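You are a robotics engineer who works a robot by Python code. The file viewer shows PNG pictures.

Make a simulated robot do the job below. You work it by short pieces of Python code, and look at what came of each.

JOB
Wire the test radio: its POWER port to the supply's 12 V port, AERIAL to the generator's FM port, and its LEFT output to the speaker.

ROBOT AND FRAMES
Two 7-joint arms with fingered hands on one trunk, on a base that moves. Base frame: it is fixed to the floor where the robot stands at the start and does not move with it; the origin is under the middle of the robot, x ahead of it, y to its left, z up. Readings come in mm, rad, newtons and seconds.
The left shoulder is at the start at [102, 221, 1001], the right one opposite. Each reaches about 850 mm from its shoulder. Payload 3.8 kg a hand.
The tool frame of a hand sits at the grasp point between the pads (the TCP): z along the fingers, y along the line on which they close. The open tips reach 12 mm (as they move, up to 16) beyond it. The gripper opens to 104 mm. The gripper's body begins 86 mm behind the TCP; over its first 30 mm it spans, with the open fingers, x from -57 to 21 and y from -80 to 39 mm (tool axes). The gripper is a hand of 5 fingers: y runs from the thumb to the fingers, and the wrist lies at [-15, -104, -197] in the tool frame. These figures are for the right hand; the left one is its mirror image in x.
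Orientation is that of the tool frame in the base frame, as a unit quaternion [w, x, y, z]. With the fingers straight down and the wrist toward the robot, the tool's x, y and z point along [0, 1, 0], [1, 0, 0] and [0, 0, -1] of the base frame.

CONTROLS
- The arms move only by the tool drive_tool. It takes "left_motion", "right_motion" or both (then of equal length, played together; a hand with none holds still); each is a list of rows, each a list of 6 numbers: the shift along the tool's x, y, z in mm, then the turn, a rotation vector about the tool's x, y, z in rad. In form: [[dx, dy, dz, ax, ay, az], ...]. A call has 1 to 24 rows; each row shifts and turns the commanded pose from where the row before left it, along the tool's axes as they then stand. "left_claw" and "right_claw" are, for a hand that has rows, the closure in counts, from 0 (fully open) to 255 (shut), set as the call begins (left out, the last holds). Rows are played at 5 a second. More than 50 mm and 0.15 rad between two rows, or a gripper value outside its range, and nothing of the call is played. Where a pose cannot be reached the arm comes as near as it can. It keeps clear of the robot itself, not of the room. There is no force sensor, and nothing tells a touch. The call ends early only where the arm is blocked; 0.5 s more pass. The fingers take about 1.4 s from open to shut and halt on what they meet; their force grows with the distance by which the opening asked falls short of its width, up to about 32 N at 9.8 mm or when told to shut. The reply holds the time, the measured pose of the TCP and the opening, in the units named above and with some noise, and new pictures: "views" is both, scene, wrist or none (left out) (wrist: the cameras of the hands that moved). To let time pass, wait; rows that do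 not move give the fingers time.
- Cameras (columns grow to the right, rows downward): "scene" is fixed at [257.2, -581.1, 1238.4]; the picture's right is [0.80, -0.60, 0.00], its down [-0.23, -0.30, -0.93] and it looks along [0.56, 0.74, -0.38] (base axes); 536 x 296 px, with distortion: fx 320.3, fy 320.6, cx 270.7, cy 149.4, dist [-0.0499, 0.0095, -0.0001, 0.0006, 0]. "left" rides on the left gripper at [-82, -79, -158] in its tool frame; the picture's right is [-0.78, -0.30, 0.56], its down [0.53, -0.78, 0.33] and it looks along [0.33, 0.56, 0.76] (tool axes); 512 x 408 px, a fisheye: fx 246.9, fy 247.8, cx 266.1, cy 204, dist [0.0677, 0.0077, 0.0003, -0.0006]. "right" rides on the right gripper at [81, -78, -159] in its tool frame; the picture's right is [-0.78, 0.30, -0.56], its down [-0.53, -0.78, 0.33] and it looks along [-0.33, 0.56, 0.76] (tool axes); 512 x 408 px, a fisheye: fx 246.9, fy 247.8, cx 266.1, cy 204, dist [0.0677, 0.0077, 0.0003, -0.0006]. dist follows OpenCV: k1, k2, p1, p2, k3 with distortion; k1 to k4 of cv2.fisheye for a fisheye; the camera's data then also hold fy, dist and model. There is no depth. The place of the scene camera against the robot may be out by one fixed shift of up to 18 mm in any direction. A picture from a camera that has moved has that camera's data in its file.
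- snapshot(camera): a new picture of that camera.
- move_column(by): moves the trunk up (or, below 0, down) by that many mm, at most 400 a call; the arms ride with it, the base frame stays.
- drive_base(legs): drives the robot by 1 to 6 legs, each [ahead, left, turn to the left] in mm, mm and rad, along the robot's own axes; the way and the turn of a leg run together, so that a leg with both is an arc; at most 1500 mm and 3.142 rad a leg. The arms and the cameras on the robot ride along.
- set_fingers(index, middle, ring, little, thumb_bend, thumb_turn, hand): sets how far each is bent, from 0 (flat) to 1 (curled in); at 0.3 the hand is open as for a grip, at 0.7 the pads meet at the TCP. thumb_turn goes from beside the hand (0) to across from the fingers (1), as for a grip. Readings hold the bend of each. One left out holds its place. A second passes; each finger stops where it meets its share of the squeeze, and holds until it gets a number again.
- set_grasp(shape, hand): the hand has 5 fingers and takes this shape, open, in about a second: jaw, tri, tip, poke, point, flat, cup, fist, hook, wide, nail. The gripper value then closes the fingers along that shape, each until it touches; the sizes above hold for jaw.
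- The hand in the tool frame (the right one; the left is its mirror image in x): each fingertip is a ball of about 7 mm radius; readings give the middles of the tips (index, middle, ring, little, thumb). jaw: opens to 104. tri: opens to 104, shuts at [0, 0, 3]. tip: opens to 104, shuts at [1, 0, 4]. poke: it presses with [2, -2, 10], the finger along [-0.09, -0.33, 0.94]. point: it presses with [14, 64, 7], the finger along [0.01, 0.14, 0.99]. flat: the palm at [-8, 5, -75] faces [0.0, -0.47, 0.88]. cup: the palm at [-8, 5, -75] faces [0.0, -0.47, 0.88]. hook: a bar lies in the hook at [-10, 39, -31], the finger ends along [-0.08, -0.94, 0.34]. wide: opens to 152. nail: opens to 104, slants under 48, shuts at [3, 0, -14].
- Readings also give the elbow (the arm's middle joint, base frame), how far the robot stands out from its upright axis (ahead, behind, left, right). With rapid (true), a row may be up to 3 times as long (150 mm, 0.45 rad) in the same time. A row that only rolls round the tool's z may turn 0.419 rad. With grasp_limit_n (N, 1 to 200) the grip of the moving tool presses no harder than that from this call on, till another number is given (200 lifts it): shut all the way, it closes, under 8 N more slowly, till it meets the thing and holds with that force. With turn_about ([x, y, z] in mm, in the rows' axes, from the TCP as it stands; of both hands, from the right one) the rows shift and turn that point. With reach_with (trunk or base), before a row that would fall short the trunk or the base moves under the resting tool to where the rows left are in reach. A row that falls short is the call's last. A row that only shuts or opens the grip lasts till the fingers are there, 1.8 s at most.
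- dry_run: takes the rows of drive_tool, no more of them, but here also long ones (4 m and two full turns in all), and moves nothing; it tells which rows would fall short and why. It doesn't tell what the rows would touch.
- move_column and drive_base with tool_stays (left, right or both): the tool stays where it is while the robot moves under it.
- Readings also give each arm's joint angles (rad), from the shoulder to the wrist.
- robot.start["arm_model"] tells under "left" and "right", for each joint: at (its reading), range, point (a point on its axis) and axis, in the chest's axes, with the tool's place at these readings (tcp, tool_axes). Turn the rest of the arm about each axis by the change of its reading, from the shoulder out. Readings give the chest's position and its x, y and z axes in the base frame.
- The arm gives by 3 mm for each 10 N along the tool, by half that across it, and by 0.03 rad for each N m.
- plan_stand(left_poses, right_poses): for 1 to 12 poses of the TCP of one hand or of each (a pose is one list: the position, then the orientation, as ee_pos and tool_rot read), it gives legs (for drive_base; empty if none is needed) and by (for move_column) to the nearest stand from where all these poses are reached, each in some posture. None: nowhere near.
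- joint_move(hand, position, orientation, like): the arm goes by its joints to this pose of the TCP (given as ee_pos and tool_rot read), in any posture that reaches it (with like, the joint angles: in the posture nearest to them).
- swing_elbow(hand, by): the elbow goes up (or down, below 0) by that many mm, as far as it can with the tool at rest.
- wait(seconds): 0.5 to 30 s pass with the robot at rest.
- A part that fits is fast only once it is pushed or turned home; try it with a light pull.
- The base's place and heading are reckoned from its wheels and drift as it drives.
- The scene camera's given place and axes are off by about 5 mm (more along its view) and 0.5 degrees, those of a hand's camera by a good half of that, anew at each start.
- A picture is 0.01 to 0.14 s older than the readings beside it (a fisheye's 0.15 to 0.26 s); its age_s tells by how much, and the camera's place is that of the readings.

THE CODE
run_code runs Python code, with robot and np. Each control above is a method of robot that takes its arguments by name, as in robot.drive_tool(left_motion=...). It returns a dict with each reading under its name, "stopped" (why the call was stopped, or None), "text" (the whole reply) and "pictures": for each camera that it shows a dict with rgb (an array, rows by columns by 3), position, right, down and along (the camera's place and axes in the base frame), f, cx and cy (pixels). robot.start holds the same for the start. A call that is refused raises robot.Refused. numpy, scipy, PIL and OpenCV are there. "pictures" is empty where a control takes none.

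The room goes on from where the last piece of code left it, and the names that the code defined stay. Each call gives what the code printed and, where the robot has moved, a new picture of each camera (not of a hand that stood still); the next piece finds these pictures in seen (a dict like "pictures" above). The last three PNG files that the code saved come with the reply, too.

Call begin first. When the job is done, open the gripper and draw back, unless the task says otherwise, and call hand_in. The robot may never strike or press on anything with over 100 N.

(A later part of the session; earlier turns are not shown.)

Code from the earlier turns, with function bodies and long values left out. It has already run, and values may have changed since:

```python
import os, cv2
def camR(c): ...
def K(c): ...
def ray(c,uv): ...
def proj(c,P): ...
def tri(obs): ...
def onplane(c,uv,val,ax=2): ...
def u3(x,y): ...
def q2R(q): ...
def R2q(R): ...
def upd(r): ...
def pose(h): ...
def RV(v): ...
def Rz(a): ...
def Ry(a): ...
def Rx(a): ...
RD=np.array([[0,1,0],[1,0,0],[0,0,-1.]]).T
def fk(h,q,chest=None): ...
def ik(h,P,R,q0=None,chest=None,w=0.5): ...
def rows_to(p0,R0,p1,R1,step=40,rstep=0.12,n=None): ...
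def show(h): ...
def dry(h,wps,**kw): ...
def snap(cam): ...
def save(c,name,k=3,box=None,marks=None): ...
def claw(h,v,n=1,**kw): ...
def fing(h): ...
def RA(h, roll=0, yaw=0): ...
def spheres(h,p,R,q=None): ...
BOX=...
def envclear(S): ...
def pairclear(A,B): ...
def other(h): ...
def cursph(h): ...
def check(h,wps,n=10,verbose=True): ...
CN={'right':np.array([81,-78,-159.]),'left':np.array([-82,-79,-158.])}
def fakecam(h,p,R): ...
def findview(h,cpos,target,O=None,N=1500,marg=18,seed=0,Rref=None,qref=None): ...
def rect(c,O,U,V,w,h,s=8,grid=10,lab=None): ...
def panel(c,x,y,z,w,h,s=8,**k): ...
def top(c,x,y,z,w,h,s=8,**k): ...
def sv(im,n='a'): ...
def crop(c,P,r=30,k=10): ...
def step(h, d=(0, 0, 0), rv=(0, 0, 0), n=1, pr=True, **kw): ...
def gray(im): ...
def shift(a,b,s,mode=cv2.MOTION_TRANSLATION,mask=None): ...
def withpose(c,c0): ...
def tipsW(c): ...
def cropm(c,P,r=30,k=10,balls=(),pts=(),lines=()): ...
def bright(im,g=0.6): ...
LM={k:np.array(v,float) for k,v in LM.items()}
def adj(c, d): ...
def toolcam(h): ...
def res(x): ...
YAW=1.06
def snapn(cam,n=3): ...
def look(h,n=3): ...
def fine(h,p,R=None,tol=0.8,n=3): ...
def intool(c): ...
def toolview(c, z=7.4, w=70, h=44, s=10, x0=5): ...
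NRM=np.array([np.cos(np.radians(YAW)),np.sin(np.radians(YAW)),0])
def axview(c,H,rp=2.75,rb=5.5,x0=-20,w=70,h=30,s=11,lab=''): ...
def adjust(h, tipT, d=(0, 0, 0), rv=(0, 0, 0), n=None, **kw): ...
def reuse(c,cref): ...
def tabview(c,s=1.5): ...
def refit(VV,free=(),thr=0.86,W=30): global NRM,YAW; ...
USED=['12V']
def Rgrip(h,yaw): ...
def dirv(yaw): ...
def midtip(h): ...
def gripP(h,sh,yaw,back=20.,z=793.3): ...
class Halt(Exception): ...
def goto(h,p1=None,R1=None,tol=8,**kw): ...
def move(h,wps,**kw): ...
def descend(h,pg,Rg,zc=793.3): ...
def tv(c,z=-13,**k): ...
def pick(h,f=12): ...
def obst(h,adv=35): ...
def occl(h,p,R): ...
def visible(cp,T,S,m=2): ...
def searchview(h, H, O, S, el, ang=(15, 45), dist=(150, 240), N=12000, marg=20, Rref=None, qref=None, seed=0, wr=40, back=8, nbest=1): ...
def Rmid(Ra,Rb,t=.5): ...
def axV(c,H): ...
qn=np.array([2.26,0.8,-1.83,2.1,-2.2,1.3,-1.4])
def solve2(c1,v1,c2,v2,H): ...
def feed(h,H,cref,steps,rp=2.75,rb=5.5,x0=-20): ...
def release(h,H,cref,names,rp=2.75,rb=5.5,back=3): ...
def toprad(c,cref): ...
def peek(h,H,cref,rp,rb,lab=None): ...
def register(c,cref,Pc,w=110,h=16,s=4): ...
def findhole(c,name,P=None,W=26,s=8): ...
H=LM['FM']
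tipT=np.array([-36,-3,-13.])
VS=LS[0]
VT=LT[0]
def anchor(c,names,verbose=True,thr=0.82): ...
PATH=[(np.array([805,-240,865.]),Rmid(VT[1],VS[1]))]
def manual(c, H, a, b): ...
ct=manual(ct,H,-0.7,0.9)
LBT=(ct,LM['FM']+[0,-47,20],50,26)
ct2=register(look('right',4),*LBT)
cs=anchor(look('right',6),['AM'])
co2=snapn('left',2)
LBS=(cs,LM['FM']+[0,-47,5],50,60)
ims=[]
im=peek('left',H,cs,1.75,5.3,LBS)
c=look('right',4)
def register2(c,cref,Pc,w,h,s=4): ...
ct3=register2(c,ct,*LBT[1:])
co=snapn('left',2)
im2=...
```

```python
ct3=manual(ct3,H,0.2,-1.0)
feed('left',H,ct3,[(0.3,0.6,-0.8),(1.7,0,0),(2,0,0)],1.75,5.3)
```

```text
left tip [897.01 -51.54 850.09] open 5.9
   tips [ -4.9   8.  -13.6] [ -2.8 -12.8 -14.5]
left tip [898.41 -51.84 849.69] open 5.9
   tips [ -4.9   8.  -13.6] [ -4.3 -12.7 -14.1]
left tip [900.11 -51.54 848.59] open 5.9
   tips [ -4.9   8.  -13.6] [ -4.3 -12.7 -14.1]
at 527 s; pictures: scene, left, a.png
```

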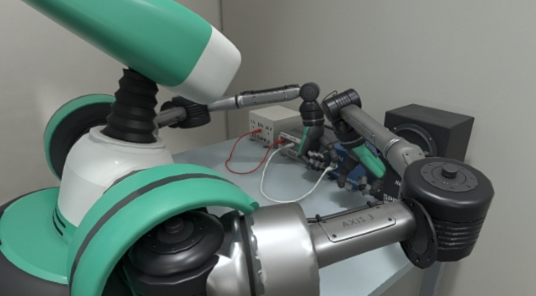

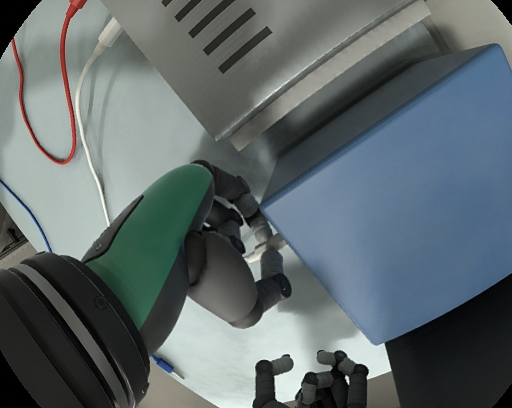

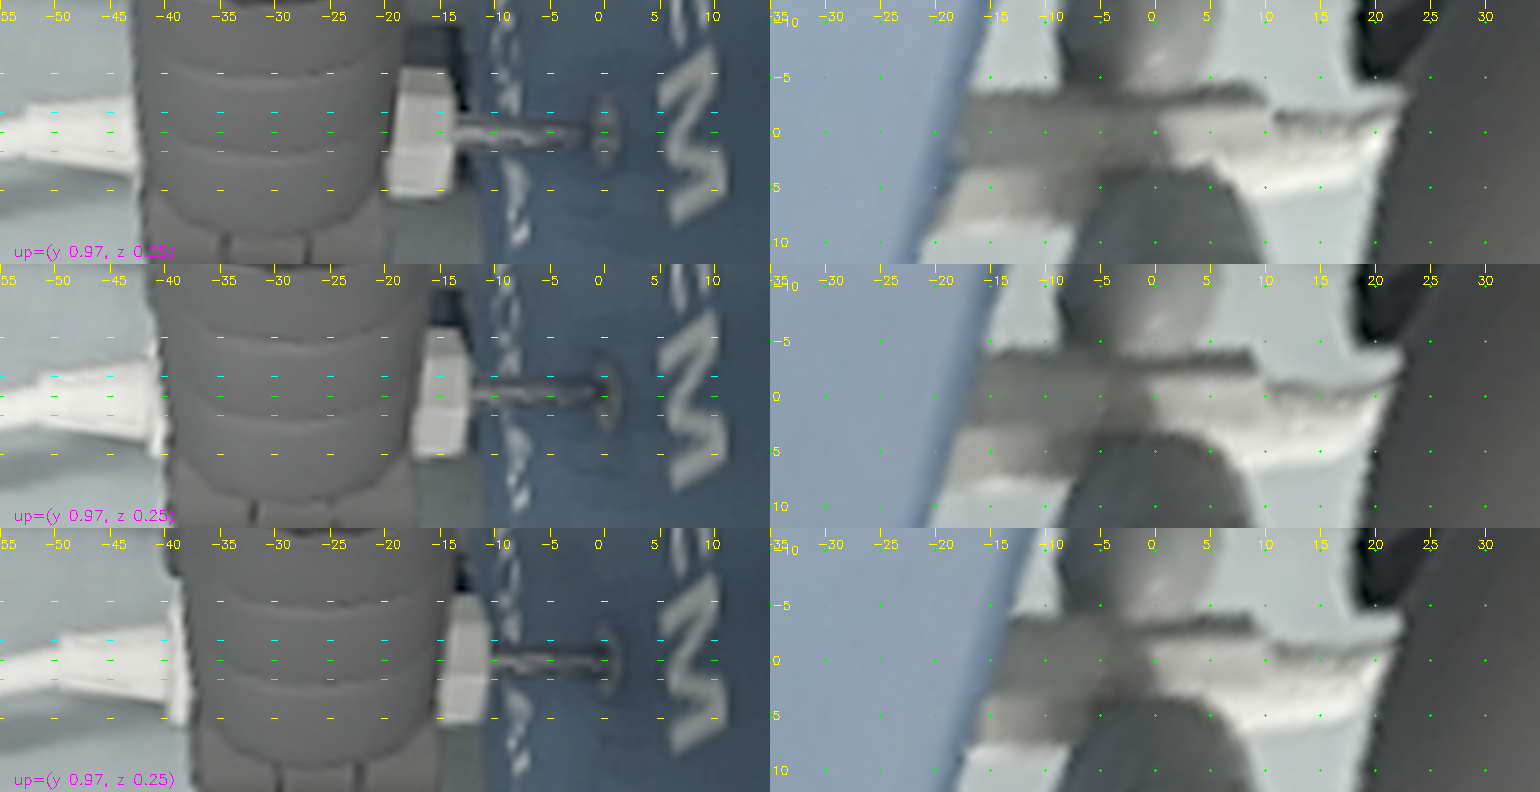

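```python
feed('left',H,ct3,[(2.5,0,0.3),(3,0,0)],1.75,5.3); os.replace('a.png','b.png')
```

```text
left tip [902.76 -51.7  850.43] open 6.3
   tips [ -4.9   8.  -13.6] [ -4.3 -12.7 -14.1]
left tip [905.15 -49.69 850.47] open 6.3
   tips [ -4.9   8.  -13.6] [ -4.3 -12.7 -14.1]
at 529 s; pictures: scene, left, b.png
```

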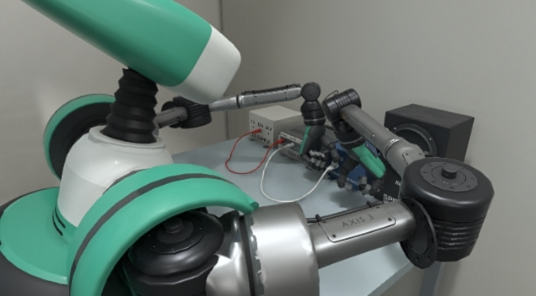

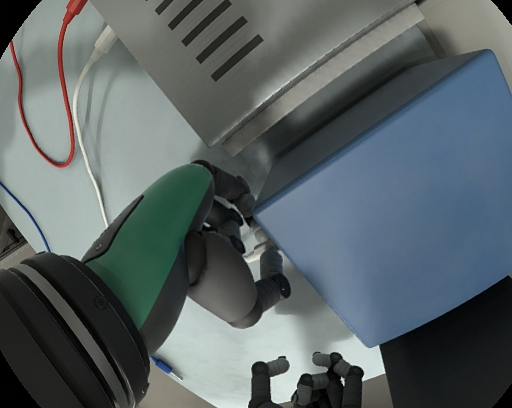

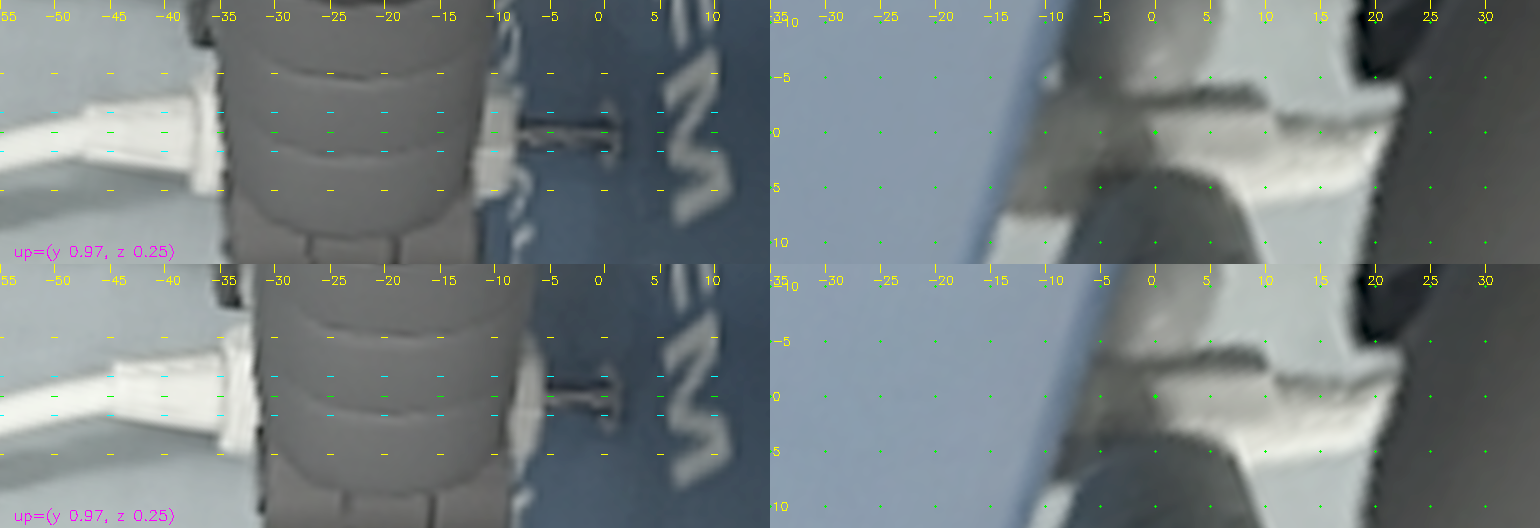

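```python
claw('left',255,2,grasp_limit_n=16)
feed('left',H,ct3,[(3,-0.3,0),(3,0,0),(3,0,0),(2.5,0,0),(2,0,0)],1.75,5.3)
```

```text
left tip [907.15 -50.32 850.49] open 5.2
   tips [ -3.3   8.  -14.1] [ -3.3 -12.2 -14.7]
left tip [910.36 -50.3  850.33] open 5.2
   tips [ -3.3   8.  -14.1] [ -3.3 -12.2 -14.7]
left tip [911.56 -51.4  850.73] open 5.2
   tips [ -3.3   8.  -14.1] [ -1.4 -12.1 -15.4]
left tip [915.52 -51.41 850.27] open 5.2
   tips [ -3.3   8.  -14.1] [ -1.4 -12.1 -15.4]
left tip [916.56 -51.6  849.83] open 5.2
   tips [ -3.3   8.  -14.1] [ -1.4 -12.1 -15.4]
at 535 s; pictures: scene, left, a.png
```

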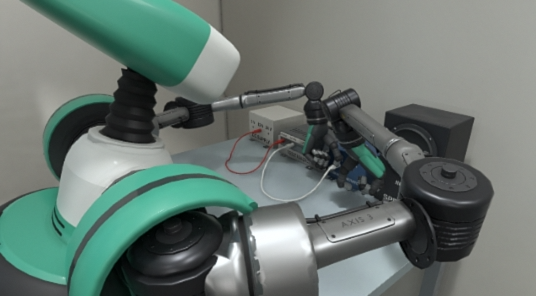

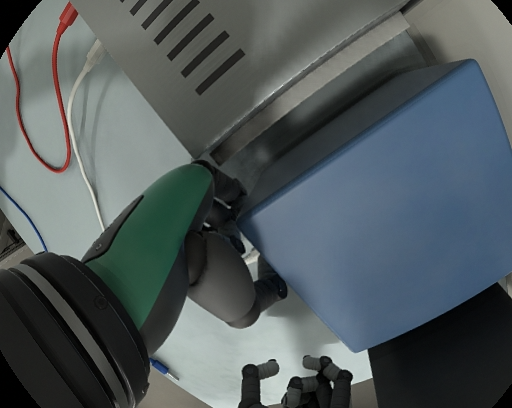

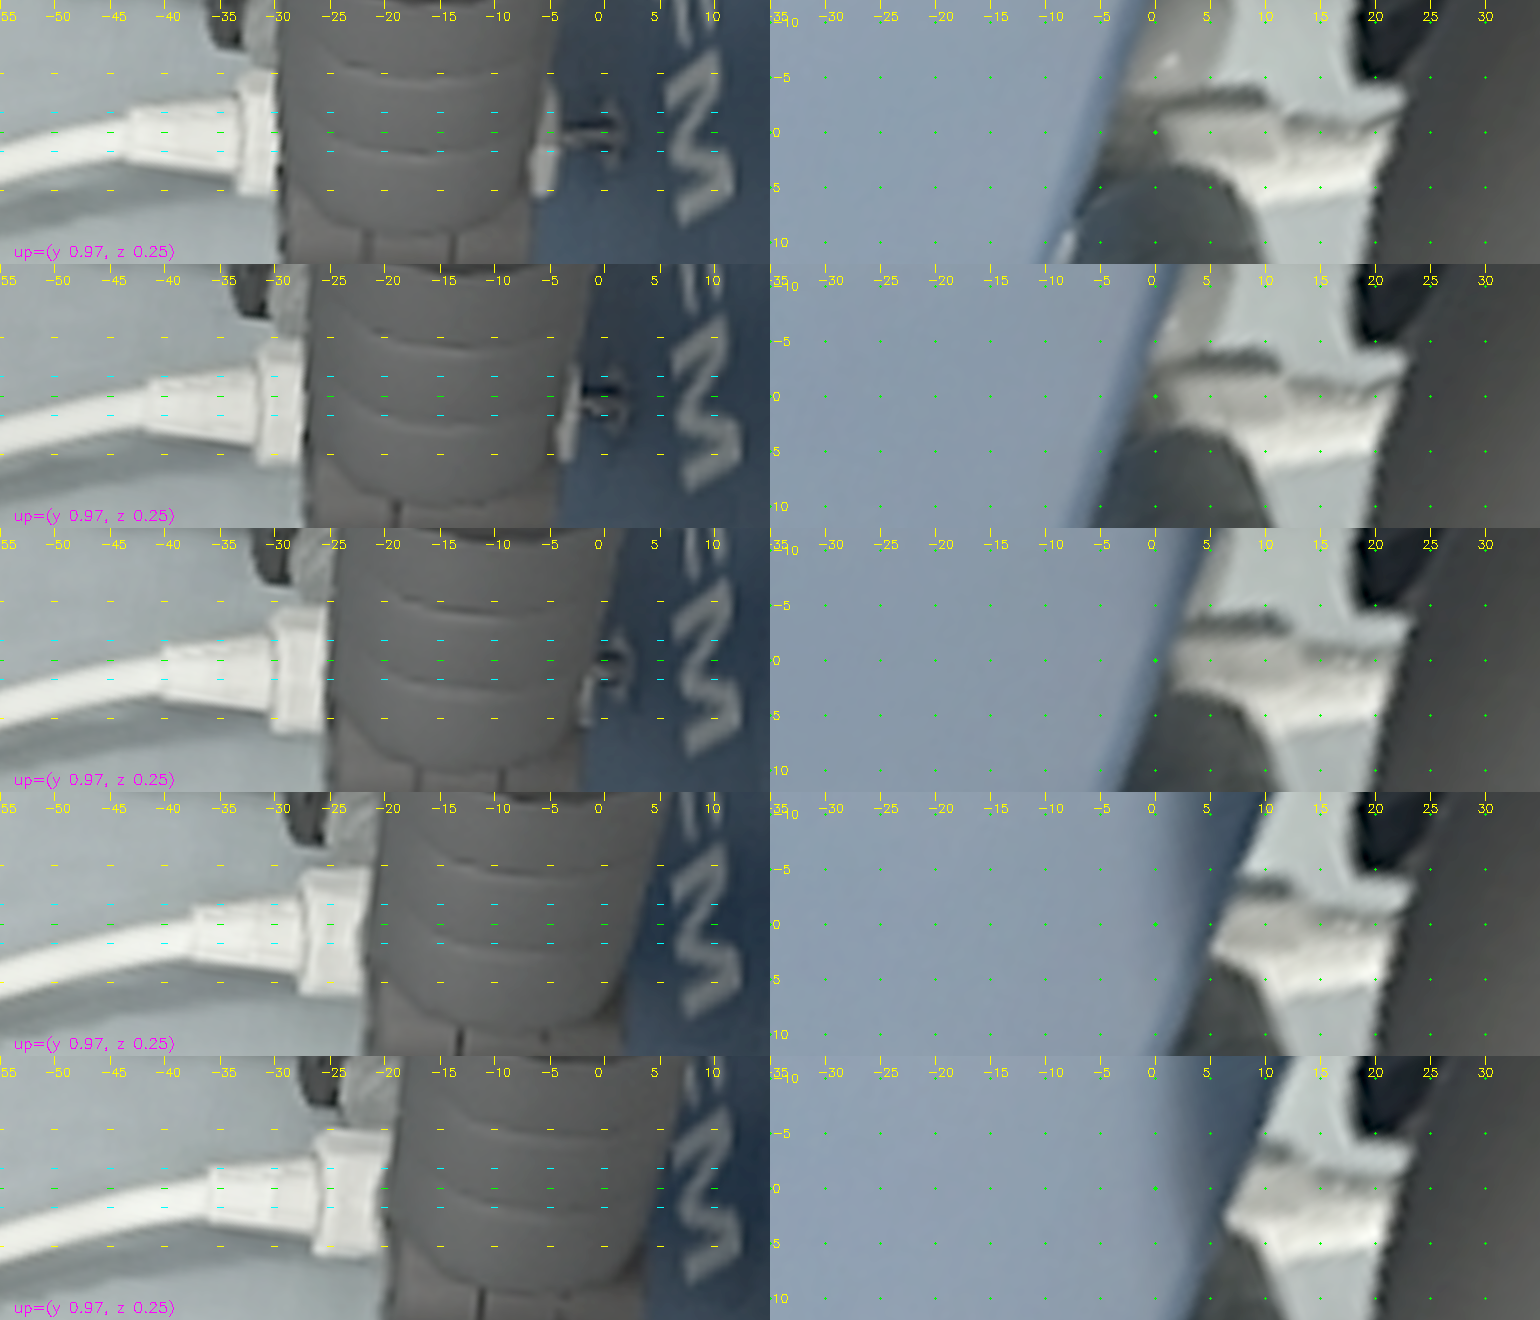

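```python
adjust('left',tipT,(1.5,0,0)); ca=look('right',3)
USED.append('FM')
c=release('left',H,ct3,['AM'],1.75,5.3,back=4)
c=register2(c,ct3,*LBT[1:])
sv(np.hstack([axview(reuse(ca,ct3),H,1.75,5.3),axview(c,H,1.75,5.3)]),'b')
```

```text
left tip [917.06 -51.8  850.03] open 5.2
left tip [915.7  -51.58 851.03] open 5.1
left tip [913.23 -50.85 851.28] open 6.6
nail open 23.5 bend [0.71, 0.93, 0.95, 0.96, 0.5, 1.0] tips [[-3.3, 18.7, -13.2], [8.7, -2.8, -47.0], [25.4, -7.2, -55.9], [37.4, -8.5, -62.1], [-1.6, -21.2, -14.8]]
no anchor
reg2 [ 0.   -0.82 -3.36]
at 543 s; pictures: scene, left, a.png, b.png
```

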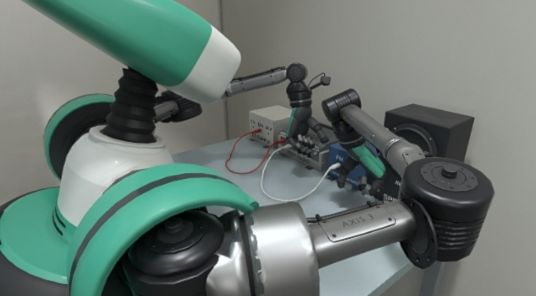

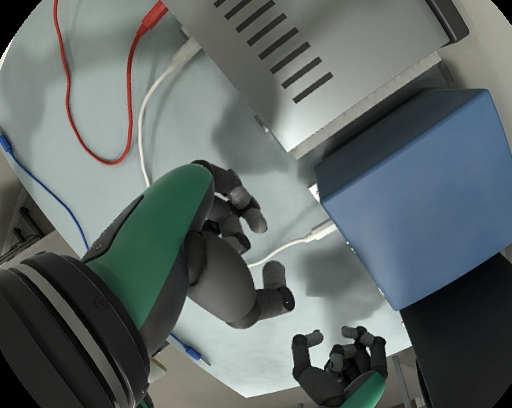

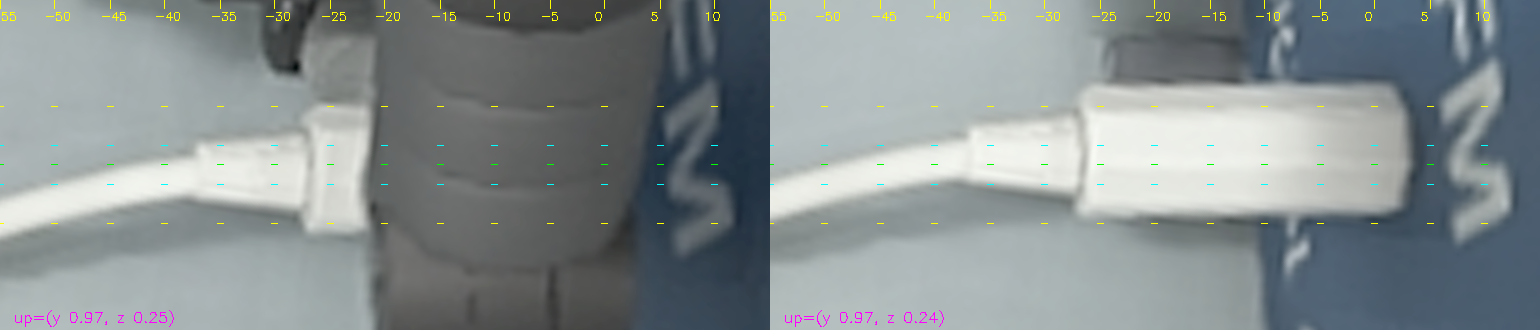

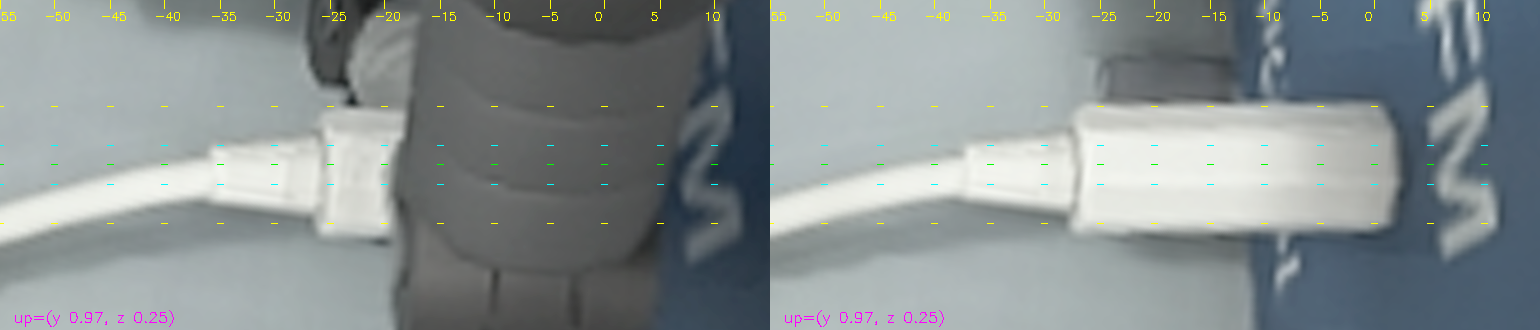

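```python
move('right',[([790,-260,890],RD),([770,-420,920],RD)])
move('left',[([790,20,940],RA('left',40,YAW)),([750,-40,930],RD)])
r=upd(robot.drive_base(legs=[[-150,30,0]])); print(r['robot x, y, heading'],r['stands out'])
cL=look('left'); show('left'); show('right')
sv(top(cL,640,-60,803,520,330,2.0,grid=50))
```

```text
right to [ 790. -260.  890.] env 27 other 70 ikerr 0.0 q [ 2.03  0.96 -1.44  2.11 -1.97  1.46 -2.  ]
right to [ 770. -420.  920.] env 60 other 198 ikerr 0.0 q [ 2.06  1.41 -1.37  2.12 -1.78  1.36 -2.44]
left to [790.  20. 940.] env 30 other 341 ikerr 0.0 q [ 2.04  0.81 -1.29  1.7   1.75 -1.89  2.53]
left to [750. -40. 930.] env 93 other 178 ikerr 0.0 q [ 2.12  0.78 -1.38  2.15  1.26 -1.64  1.34]
[94.8, -79.3, -0.01] [590.0, 353.0, 465.0, 574.0]
left pos [600.8  -7.7 931.9] x [-0.01  1.   -0.  ] y [ 1.    0.01 -0.01] z [-0.01 -0.   -1.  ] open 23.5 
   q [2.19, 0.782, -1.463, 2.149, 1.286, -1.599, 1.368] elbow [418.5, 323.7, 1074.6] t 553.5
right pos [ 619.8 -388.3  920.2] x [0.   1.   0.01] y [ 1.  0. -0.] z [-0.    0.01 -1.  ] open 23.8 
   q [2.04, 1.422, -1.363, 2.117, -1.775, 1.356, -2.442] elbow [262.1, -588.3, 1021.2] t 553.5
at 553 s; pictures: scene, right, left, a.png
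```

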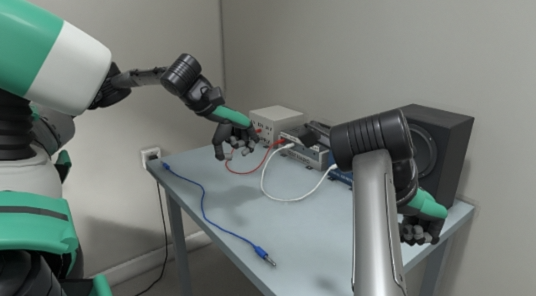

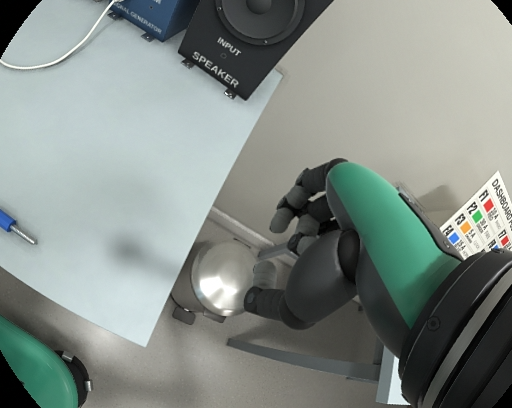

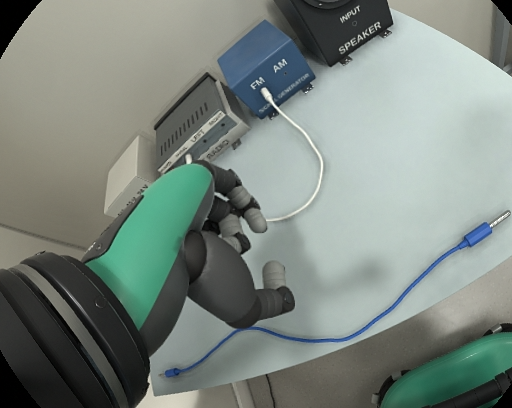

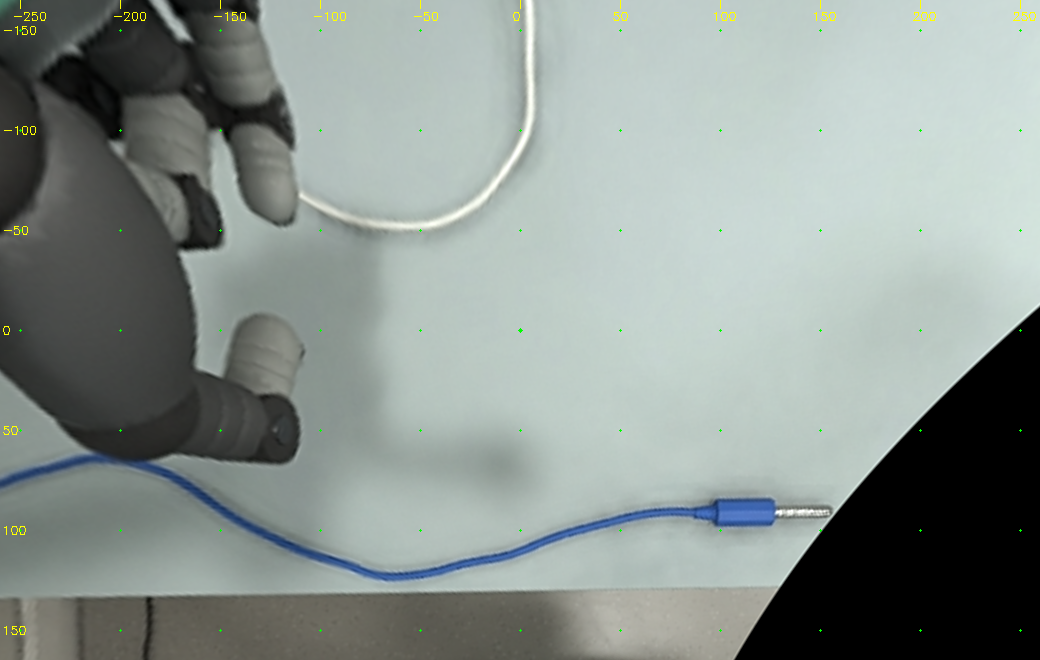

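```python
move('right',[([640,-500,920],RD)])
claw('left',195,2,grasp_limit_n=5)
pg,Rg=gripP('left',(549,-186),-90,back=20)
move('left',[(pg+[0,0,50],Rg)]); goto('left',pg+[0,0,15],Rg,step=10)
c=look('left'); p=pose('left')[0]; print(p); show('left'); fing('left')
sv(tv(c,z=p[2]-806,x0=18,w=90))
```

```text
right to [ 640. -500.  920.] env 105 other 187 ikerr 0.0 q [ 2.02  1.52 -1.37  1.86 -1.68  1.27 -2.8 ]
left to [ 549.5 -163.3  843.3] env 23 other 165 ikerr 0.0 q [ 2.09  0.25 -1.6   2.02  1.11 -1.64  1.78]
left err [ 0.8  0.9 -2.1] rot [ 0.32 -0.16  0.  ]
[ 550.2 -162.6  806.4]
left pos [ 550.2 -162.6  806.4] x [-0.    1.    0.01] y [ 1. -0.  0.] z [ 0.    0.01 -1.  ] open 23.5 
   q [2.028, 0.236, -1.67, 2.026, 1.026, -1.614, 1.815] elbow [489.9, 173.8, 1040.3] t 558.3
nail open 23.5 bend [0.71, 0.93, 0.95, 0.96, 0.5, 1.0] tips [[-3.3, 18.7, -13.2], [8.7, -2.8, -47.0], [25.6, -6.3, -55.3], [37.4, -8.5, -62.1], [-1.6, -21.2, -14.8]]
at 558 s; pictures: scene, right, left, a.png
```

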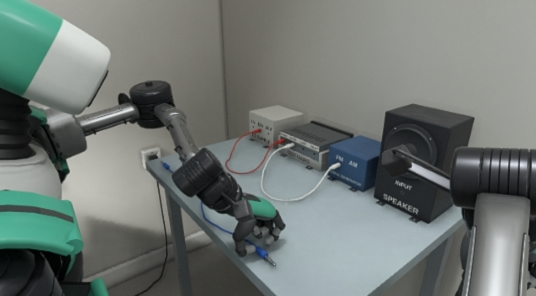

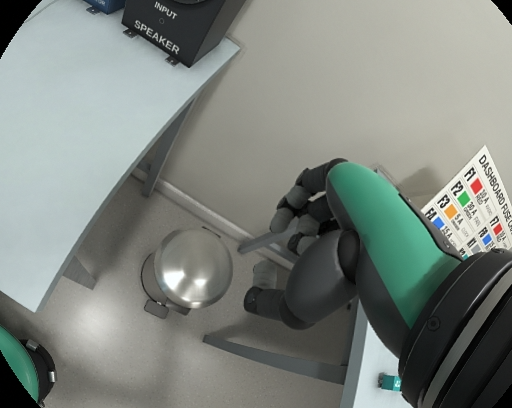

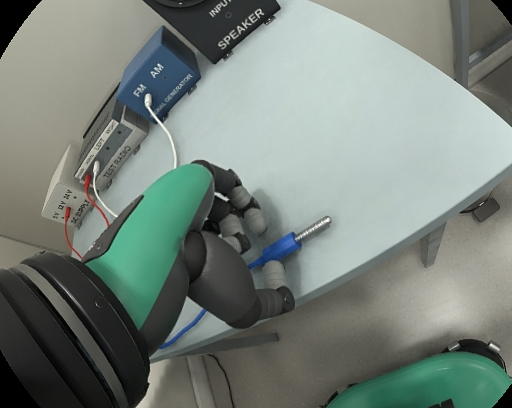

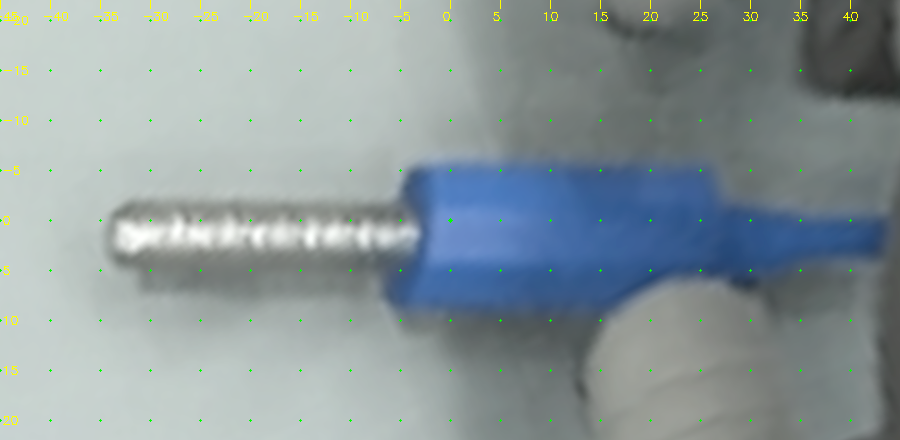

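```python
p,R=pose('left'); pg=p+R@np.array([-0.3,-0.7,0]); pg[2]=793.3
descend('left',pg,Rg); c1=look('left'); fing('left'); print(pose('left')[0])
ca,cb=pick('left',f=12)
sv(np.vstack([tv(x,z=z,x0=18,w=90,h=26,s=9) for x,z in ((c1,-13.2),(ca,-14),(cb,-14))]))
```

```text
left fine err [ 0.5 -0.   0.4]
[(np.float64(797.2), np.float64(796.8)), (np.float64(795.7), np.float64(795.0)), (np.float64(794.1), np.float64(793.3)), (np.float64(792.6), np.float64(793.5)), (np.float64(791.1), np.float64(791.9))]
nail open 25.2 bend [0.72, 0.93, 0.95, 0.96, 0.5, 1.0] tips [[-2.1, 19.3, -14.1], [8.7, -2.8, -47.0], [25.6, -6.3, -55.3], [37.4, -8.5, -62.1], [-2.1, -19.8, -15.1]]
[ 549.3 -163.   791.6]
nail open 11.2 bend [0.74, 0.96, 0.98, 0.99, 0.5, 1.0] tips [[-3.9, 11.8, -13.3], [8.6, -3.6, -51.5], [25.4, -6.8, -59.7], [35.4, -8.0, -64.1], [-3.5, -13.2, -15.3]]
nail open 8.2 bend [0.74, 1.0, 1.0, 1.0, 0.5, 1.0] tips [[-2.7, 10.1, -14.2], [8.9, -3.5, -58.4], [24.7, -3.6, -64.8], [36.5, -5.9, -70.2], [-2.1, -13.2, -14.3]]
at 567 s; pictures: scene, left, a.png
```

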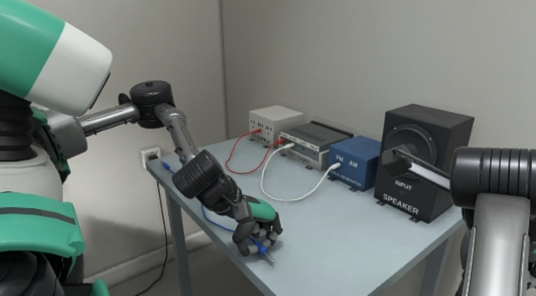

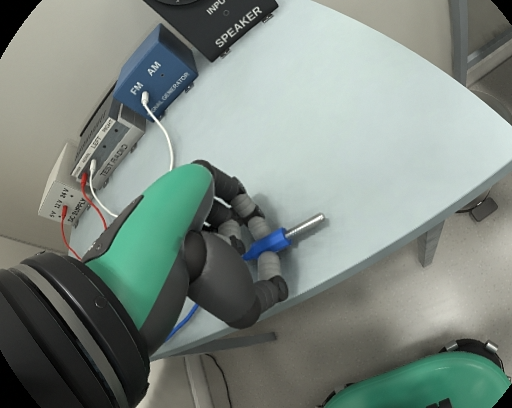

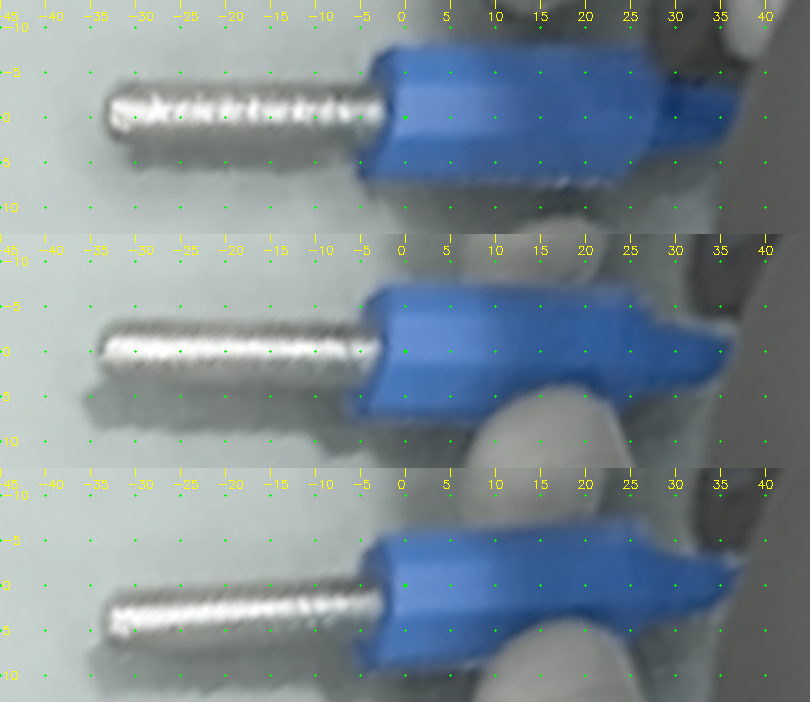

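```python
step('left',(15,0,35),n=5,pr=False)
move('left',[([620,-220,845],RD),([690,-260,850],Rz(15)@RD)],step=15,me=3)
r=upd(robot.drive_base(legs=[[150,-60,0]],tool_stays='left')); print(r['robot x, y, heading'],r['stopped'])
c=look('left'); cR=look('right'); fing('left'); show('left'); show('right')
sv(tv(c,z=-14,x0=18,w=90,h=26,s=9))
H=LM['INPUT']; tipT=np.array([-51.5,-3,-14.])
for roll in (70,80,90):
    R=RA('left',roll,YAW); p=H+30*NRM-R@tipT
    q,e=ik('left',p,R,np.array([1.8,0.65,-1.3,1.5,1.8,-1.4,2.4])); S=spheres('left',p,R,q); print(roll,q,round(e,1),fk('left',q)[2][3],'cam',p+R@CN['left'],[round(envclear(S[i:i+1])) for i in range(len(S))])
```

```text
left to [ 620. -220.  845.] env 17 other 97 ikerr 0.0 q [ 2.07  0.06 -1.61  1.63  1.09 -1.54  1.6 ]
left to [ 690. -260.  850.] env 26 other 70 ikerr 0.0 q [ 2.06 -0.25 -1.63  1.05  1.1  -1.56  1.57]
[247.5, -140.8, -0.019] None
nail open 7.7 bend [0.75, 1.0, 1.0, 1.0, 0.5, 1.0] tips [[-3.8, 9.6, -14.3], [9.3, -2.5, -59.4], [24.7, -3.6, -64.8], [36.5, -5.9, -70.2], [-3.5, -12.1, -15.2]]
left pos [ 689.4 -263.4  850.5] x [-0.25  0.97  0.  ] y [0.97 0.25 0.  ] z [ 0.  0. -1.] open 7.7 
   q [2.087, 0.021, -1.569, 1.827, 1.178, -1.833, 2.011] elbow [635.8, 50.4, 1055.8] t 576.9
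right pos [ 787.3 -562.8  919. ] x [0. 1. 0.] y [ 1. -0.  0.] z [ 0.  0. -1.] open 23.8 
   q [1.984, 1.524, -1.325, 1.868, -1.681, 1.271, -2.798] elbow [381.7, -652.6, 1011.9] t 576.9
70 [ 1.77  0.3  -1.34  1.21  1.74 -1.25  2.45] 0.0 [637.63 129.99 970.63] cam [ 960.6  -134.14  970.31] [1, -1, 18, 0, -7, -1, -8, -7, 17, 5, 12, 108, 132, 142, 132, 105, 81, 17]
80 [ 1.67  0.36 -1.28  1.26  1.8  -1.13  2.37] 0.0 [629.9  148.39 946.6 ] cam [ 960.37 -114.85  949.49] [1, -3, 13, 0, -7, -1, -10, -3, 38, 24, 31, 84, 107, 117, 123, 92, 65, 38]
90 [ 1.57  0.4  -1.2   1.28  1.88 -1.03  2.25] 0.0 [620.26 159.48 920.48] cam [960.2  -99.47 925.64] [1, -6, 8, 0, -7, -9, -12, -14, 11, 1, 8, 57, 81, 90, 95, 83, 48, 11]
at 577 s; pictures: scene, right, left, a.png
```

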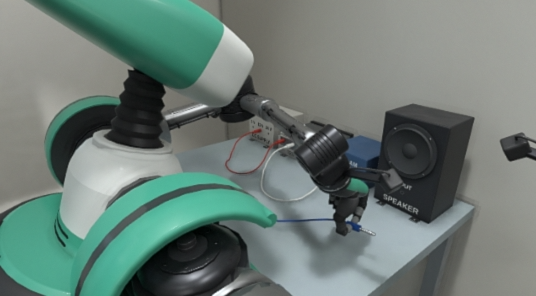

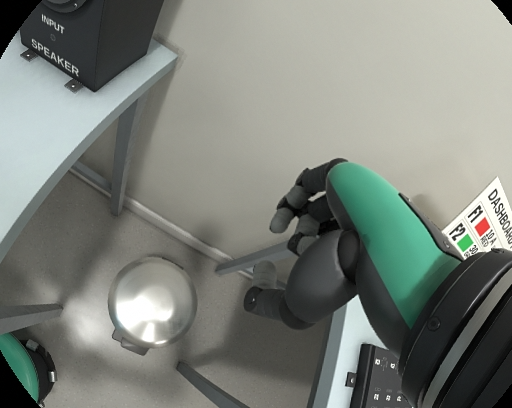

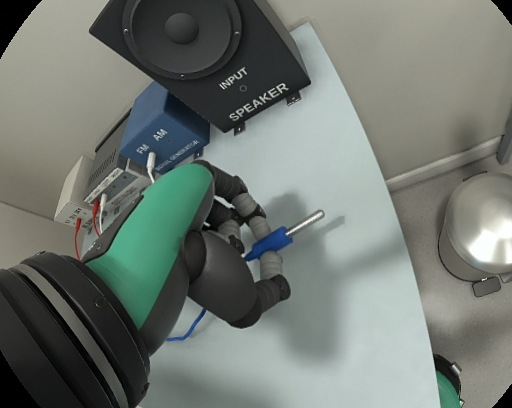

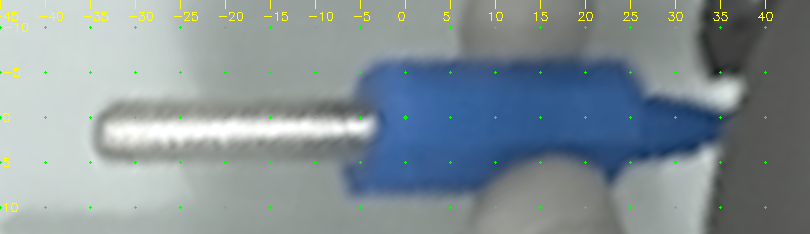

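```python
tipT=np.array([-52.5,-1.5,-14.]); RI=RA('left',77,YAW)
move('left',[([730,-245,865],Rmid(pose('left')[1],RI)),([760,-250,855],RI)],step=15,rstep=0.08,me=3)
p=H-30*NRM-RI@tipT
move('left',[(p,RI)],step=12,me=-5)
c=look('left'); fing('left'); show('left'); sv(tv(c,z=-14,x0=18,w=90,h=26,s=9))
O=obst('left',60); p,R=pose('left'); S=occl('left',p+27*NRM,R)
LS=searchview('right',H,O,S,(0,25),ang=(20,50),dist=(150,250),qref=qn,Rref=Ry(-20)@RD,wr=80,N=15000,nbest=4,marg=20,back=25)
LT=searchview('right',H,O,S,(70,105),ang=(20,40),qref=qn,back=15,nbest=4)
```

```text
left to [ 730. -245.  865.] env 32 other 110 ikerr 0.0 q [ 1.84  0.33 -1.3   1.78  1.41 -1.64  2.35]
left to [ 760. -250.  855.] env 9 other 229 ikerr 0.0 q [ 1.49  0.54 -1.11  1.84  1.53 -1.23  2.77]
left to [ 819.03 -258.42  845.03] env -1 other 278 ikerr 0.0 q [ 1.58  0.44 -1.18  1.56  1.62 -1.19  2.6 ]
nail open 7.7 bend [0.75, 1.0, 1.0, 1.0, 0.5, 1.0] tips [[-3.8, 9.6, -14.3], [9.3, -2.5, -59.4], [24.7, -3.6, -64.8], [36.5, -5.9, -70.2], [-3.5, -12.1, -15.2]]
left pos [ 818.8 -259.7  845.6] x [-1.   -0.01  0.  ] y [-0.    0.23 -0.97] z [ 0.01 -0.97 -0.23] open 7.7 
   q [1.581, 0.443, -1.19, 1.566, 1.618, -1.189, 2.608] elbow [617.3, 172.7, 925.5] t 585.4
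view 856 cam [ 774.43 -365.43  904.8 ] el,ang [24.72 44.22] D 184 tcp [ 923.21 -390.14  781.59] z [ 0.35  0.23 -0.91] rot 18 q [ 2.2   1.09 -2.19  1.75 -2.42  0.25 -1.97]
view 856 cam [ 763.23 -373.58  899.96] el,ang [21.49 45.47] D 196 tcp [ 933.42 -398.69  808.69] z [ 0.49  0.11 -0.87] rot 27 q [ 2.24  1.12 -2.2   1.77 -2.64  0.21 -2.03]
view 856 cam [ 756.46 -381.51  905.78] el,ang [22.48 44.93] D 207 tcp [ 901.12 -389.22  775.62] z [ 0.37  0.4  -0.84] rot 24 q [ 1.95  1.23 -1.94  1.83 -2.63  0.22 -1.67]
view 856 cam [ 762.15 -395.54  912.24] el,ang [22.69 40.97] D 215 tcp [ 886.03 -399.44  762.03] z [ 0.22  0.41 -0.89] rot 25 q [ 2.1   1.22 -2.09  1.79 -1.87  0.25 -2.34]
view 1762 cam [ 827.79 -260.    980.2 ] el,ang [83.45 29.3 ] D 151 tcp [ 875.76 -383.25  837.26] z [-0.05 -0.17 -0.98] rot 17 q [ 2.25  0.84 -1.91  1.76 -2.01  1.34 -1.98]
view 1762 cam [ 812.31 -262.15  972.49] el,ang [82.14 35.75] D 153 tcp [ 896.18 -377.38  839.77] z [ 0.16 -0.14 -0.98] rot 17 q [ 2.26  0.9  -1.96  1.86 -2.23  1.18 -1.85]
view 1762 cam [ 818.   -290.57  974.76] el,ang [70.04 32.22] D 157 tcp [ 864.73 -394.4   816.77] z [-0.11 -0.07 -0.99] rot 12 q [ 2.2   0.94 -1.88  1.77 -1.92  1.23 -2.12]
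view 1762 cam [ 817.6  -277.44  981.3 ] el,ang [76.21 31.83] D 160 tcp [ 883.73 -387.26  834.69] z [-0.   -0.12 -0.99] rot 11 q [ 2.24  0.91 -1.91  1.78 -2.02  1.2  -2.08]
at 585 s; pictures: scene, left, a.png
```

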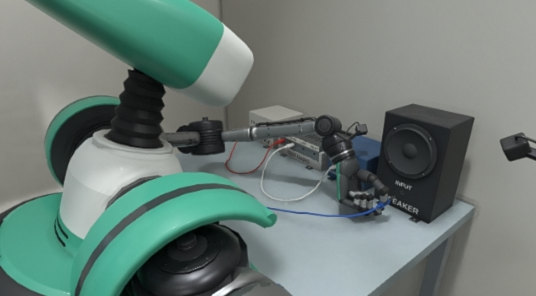

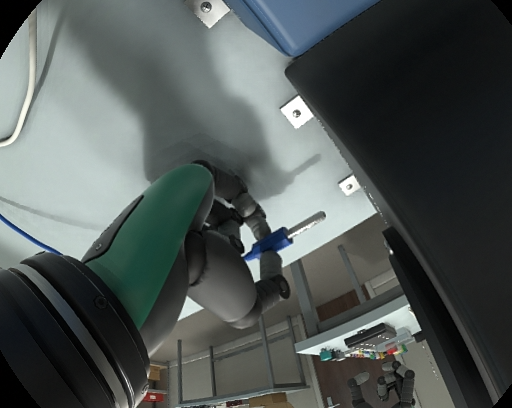

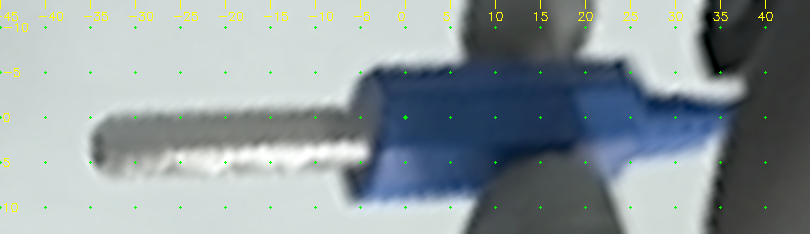

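```python
print([onplane(cR,uv,800) for uv in [(176,54),(105,104),(50,170),(10,240)]])
BOX[0]=([500,-358,0],[1080,420,803]); BOX[4]=([899,-324,800],[1035,-165,1037])
LS=searchview('right',H,O,S,(0,25),ang=(25,50),dist=(150,250),qref=qn,Rref=Ry(-15)@RD,wr=80,N=15000,nbest=3,marg=22,back=25)
VT=LT[0]; VS=LS[0]
PATH=[((VT[0]+VS[0])/2+[0,-25,10],Rmid(VT[1],VS[1]))]
move('right',[([850,-470,880],RD),VT])
ct=anchor(look('right',4),['INPUT'],thr=0.6)
move('right',PATH+[VS])
cs=anchor(look('right',4),['INPUT'],thr=0.6)
sv(np.hstack([axview(c,H,3.2,6.5,x0=-42,w=96,h=30,s=8) for c in (cs,ct)]))
```

```text
[array([1066.22, -351.3 ,  800.  ]), array([ 899.48, -343.76,  800.  ]), array([ 788.07, -354.06,  800.  ]), array([ 705.45, -366.67,  800.  ])]
view 556 cam [ 744.24 -390.6   902.93] el,ang [20.23 45.86] D 221 tcp [ 907.56 -417.24  800.23] z [ 0.47  0.21 -0.86] rot 23 q [ 2.1   1.27 -2.05  1.85 -2.69  0.24 -1.9 ]
view 556 cam [ 753.08 -382.17  912.43] el,ang [24.74 44.97] D 212 tcp [ 926.29 -403.37  825.96] z [ 0.51  0.15 -0.85] rot 30 q [ 2.25  1.18 -2.17  1.81 -2.65  0.19 -2.03]
view 556 cam [ 760.56 -381.26  912.81] el,ang [25.   43.61] D 206 tcp [ 936.08 -407.05  832.47] z [ 0.52  0.04 -0.85] rot 34 q [ 2.44  1.08 -2.38  1.77 -2.61  0.17 -2.1 ]
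right to [ 850. -470.  880.] env 50 other 179 ikerr 0.0 q [ 1.93  1.24 -1.39  1.82 -1.86  1.22 -2.54]
right to [ 875.76 -383.25  837.26] env 21 other 58 ikerr 0.0 q [ 1.93  0.87 -1.51  1.76 -2.18  1.5  -2.08]
anchor ['INPUT'] [-0.62 -0.84 -0.83  0.04 -0.04  0.01] res 0.00
right to [ 891.66 -425.25  828.75] env 26 other 62 ikerr 0.0 q [ 1.81  1.19 -1.49  1.91 -2.27  0.94 -2.24]
right to [ 907.56 -417.24  800.23] env 40 other 104 ikerr 0.0 q [ 1.64  1.29 -1.52  1.85 -2.43  0.3  -2.28]
anchor ['INPUT'] [-1.23  0.08 -0.82  0.02 -0.08 -0.04] res 0.01
at 591 s; pictures: scene, right, a.png
```

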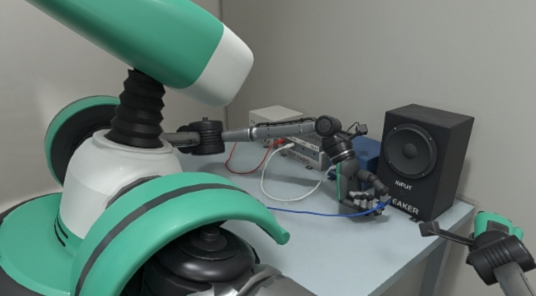

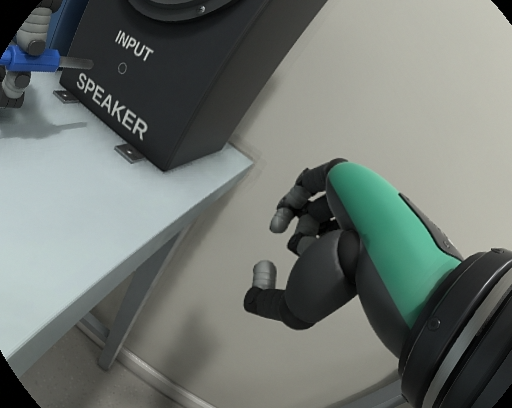

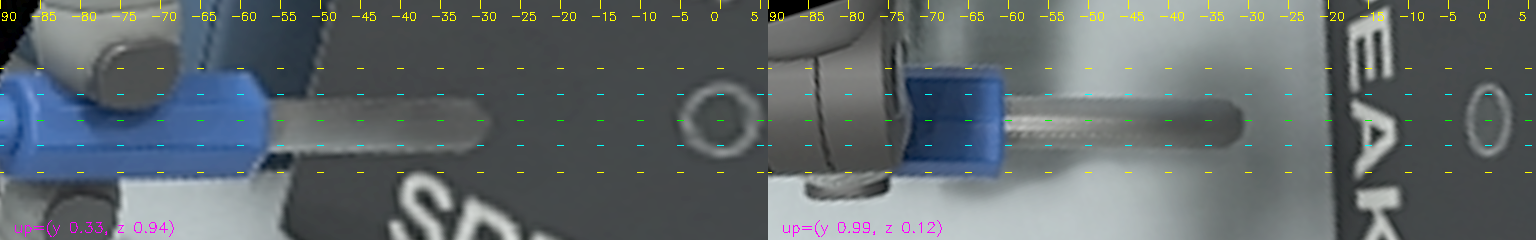

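```python
adjust('left',tipT,(27.5,0.5,0.4),(0,0,0.5))
LBS=(cs,H+[0,0,-33],70,22)
cs2=register(look('right',4),*(cs,H+[0,-8,22],36,20)); co=snapn('left',2)
move('right',PATH+[VT])
ct2=anchor(look('right',4),['INPUT'],thr=0.5); co2=snapn('left',2)
sv(np.vstack([np.hstack([axview(c,H,3.2,6.5,x0=-25) for c in (cs2,ct2)]),np.hstack([tv(x,z=-14,x0=22,w=70,h=20,s=11) for x in (co,co2)])]))
```

```text
left tip [ 900.92 -244.96  849.11] open 7.7
reg [ 0.   -0.03  0.15] 0.999
right to [ 891.66 -425.25  828.75] env 41 other 115 ikerr 0.0 q [ 1.79  1.19 -1.46  1.91 -2.27  0.95 -2.25]
right to [ 875.76 -383.25  837.26] env 21 other 62 ikerr 0.0 q [ 1.91  0.87 -1.49  1.76 -2.19  1.51 -2.09]
anchor ['INPUT'] [-1.44  0.01 -1.15  0.01 -0.07 -0.02] res 0.01
at 597 s; pictures: scene, right, left, a.png
```

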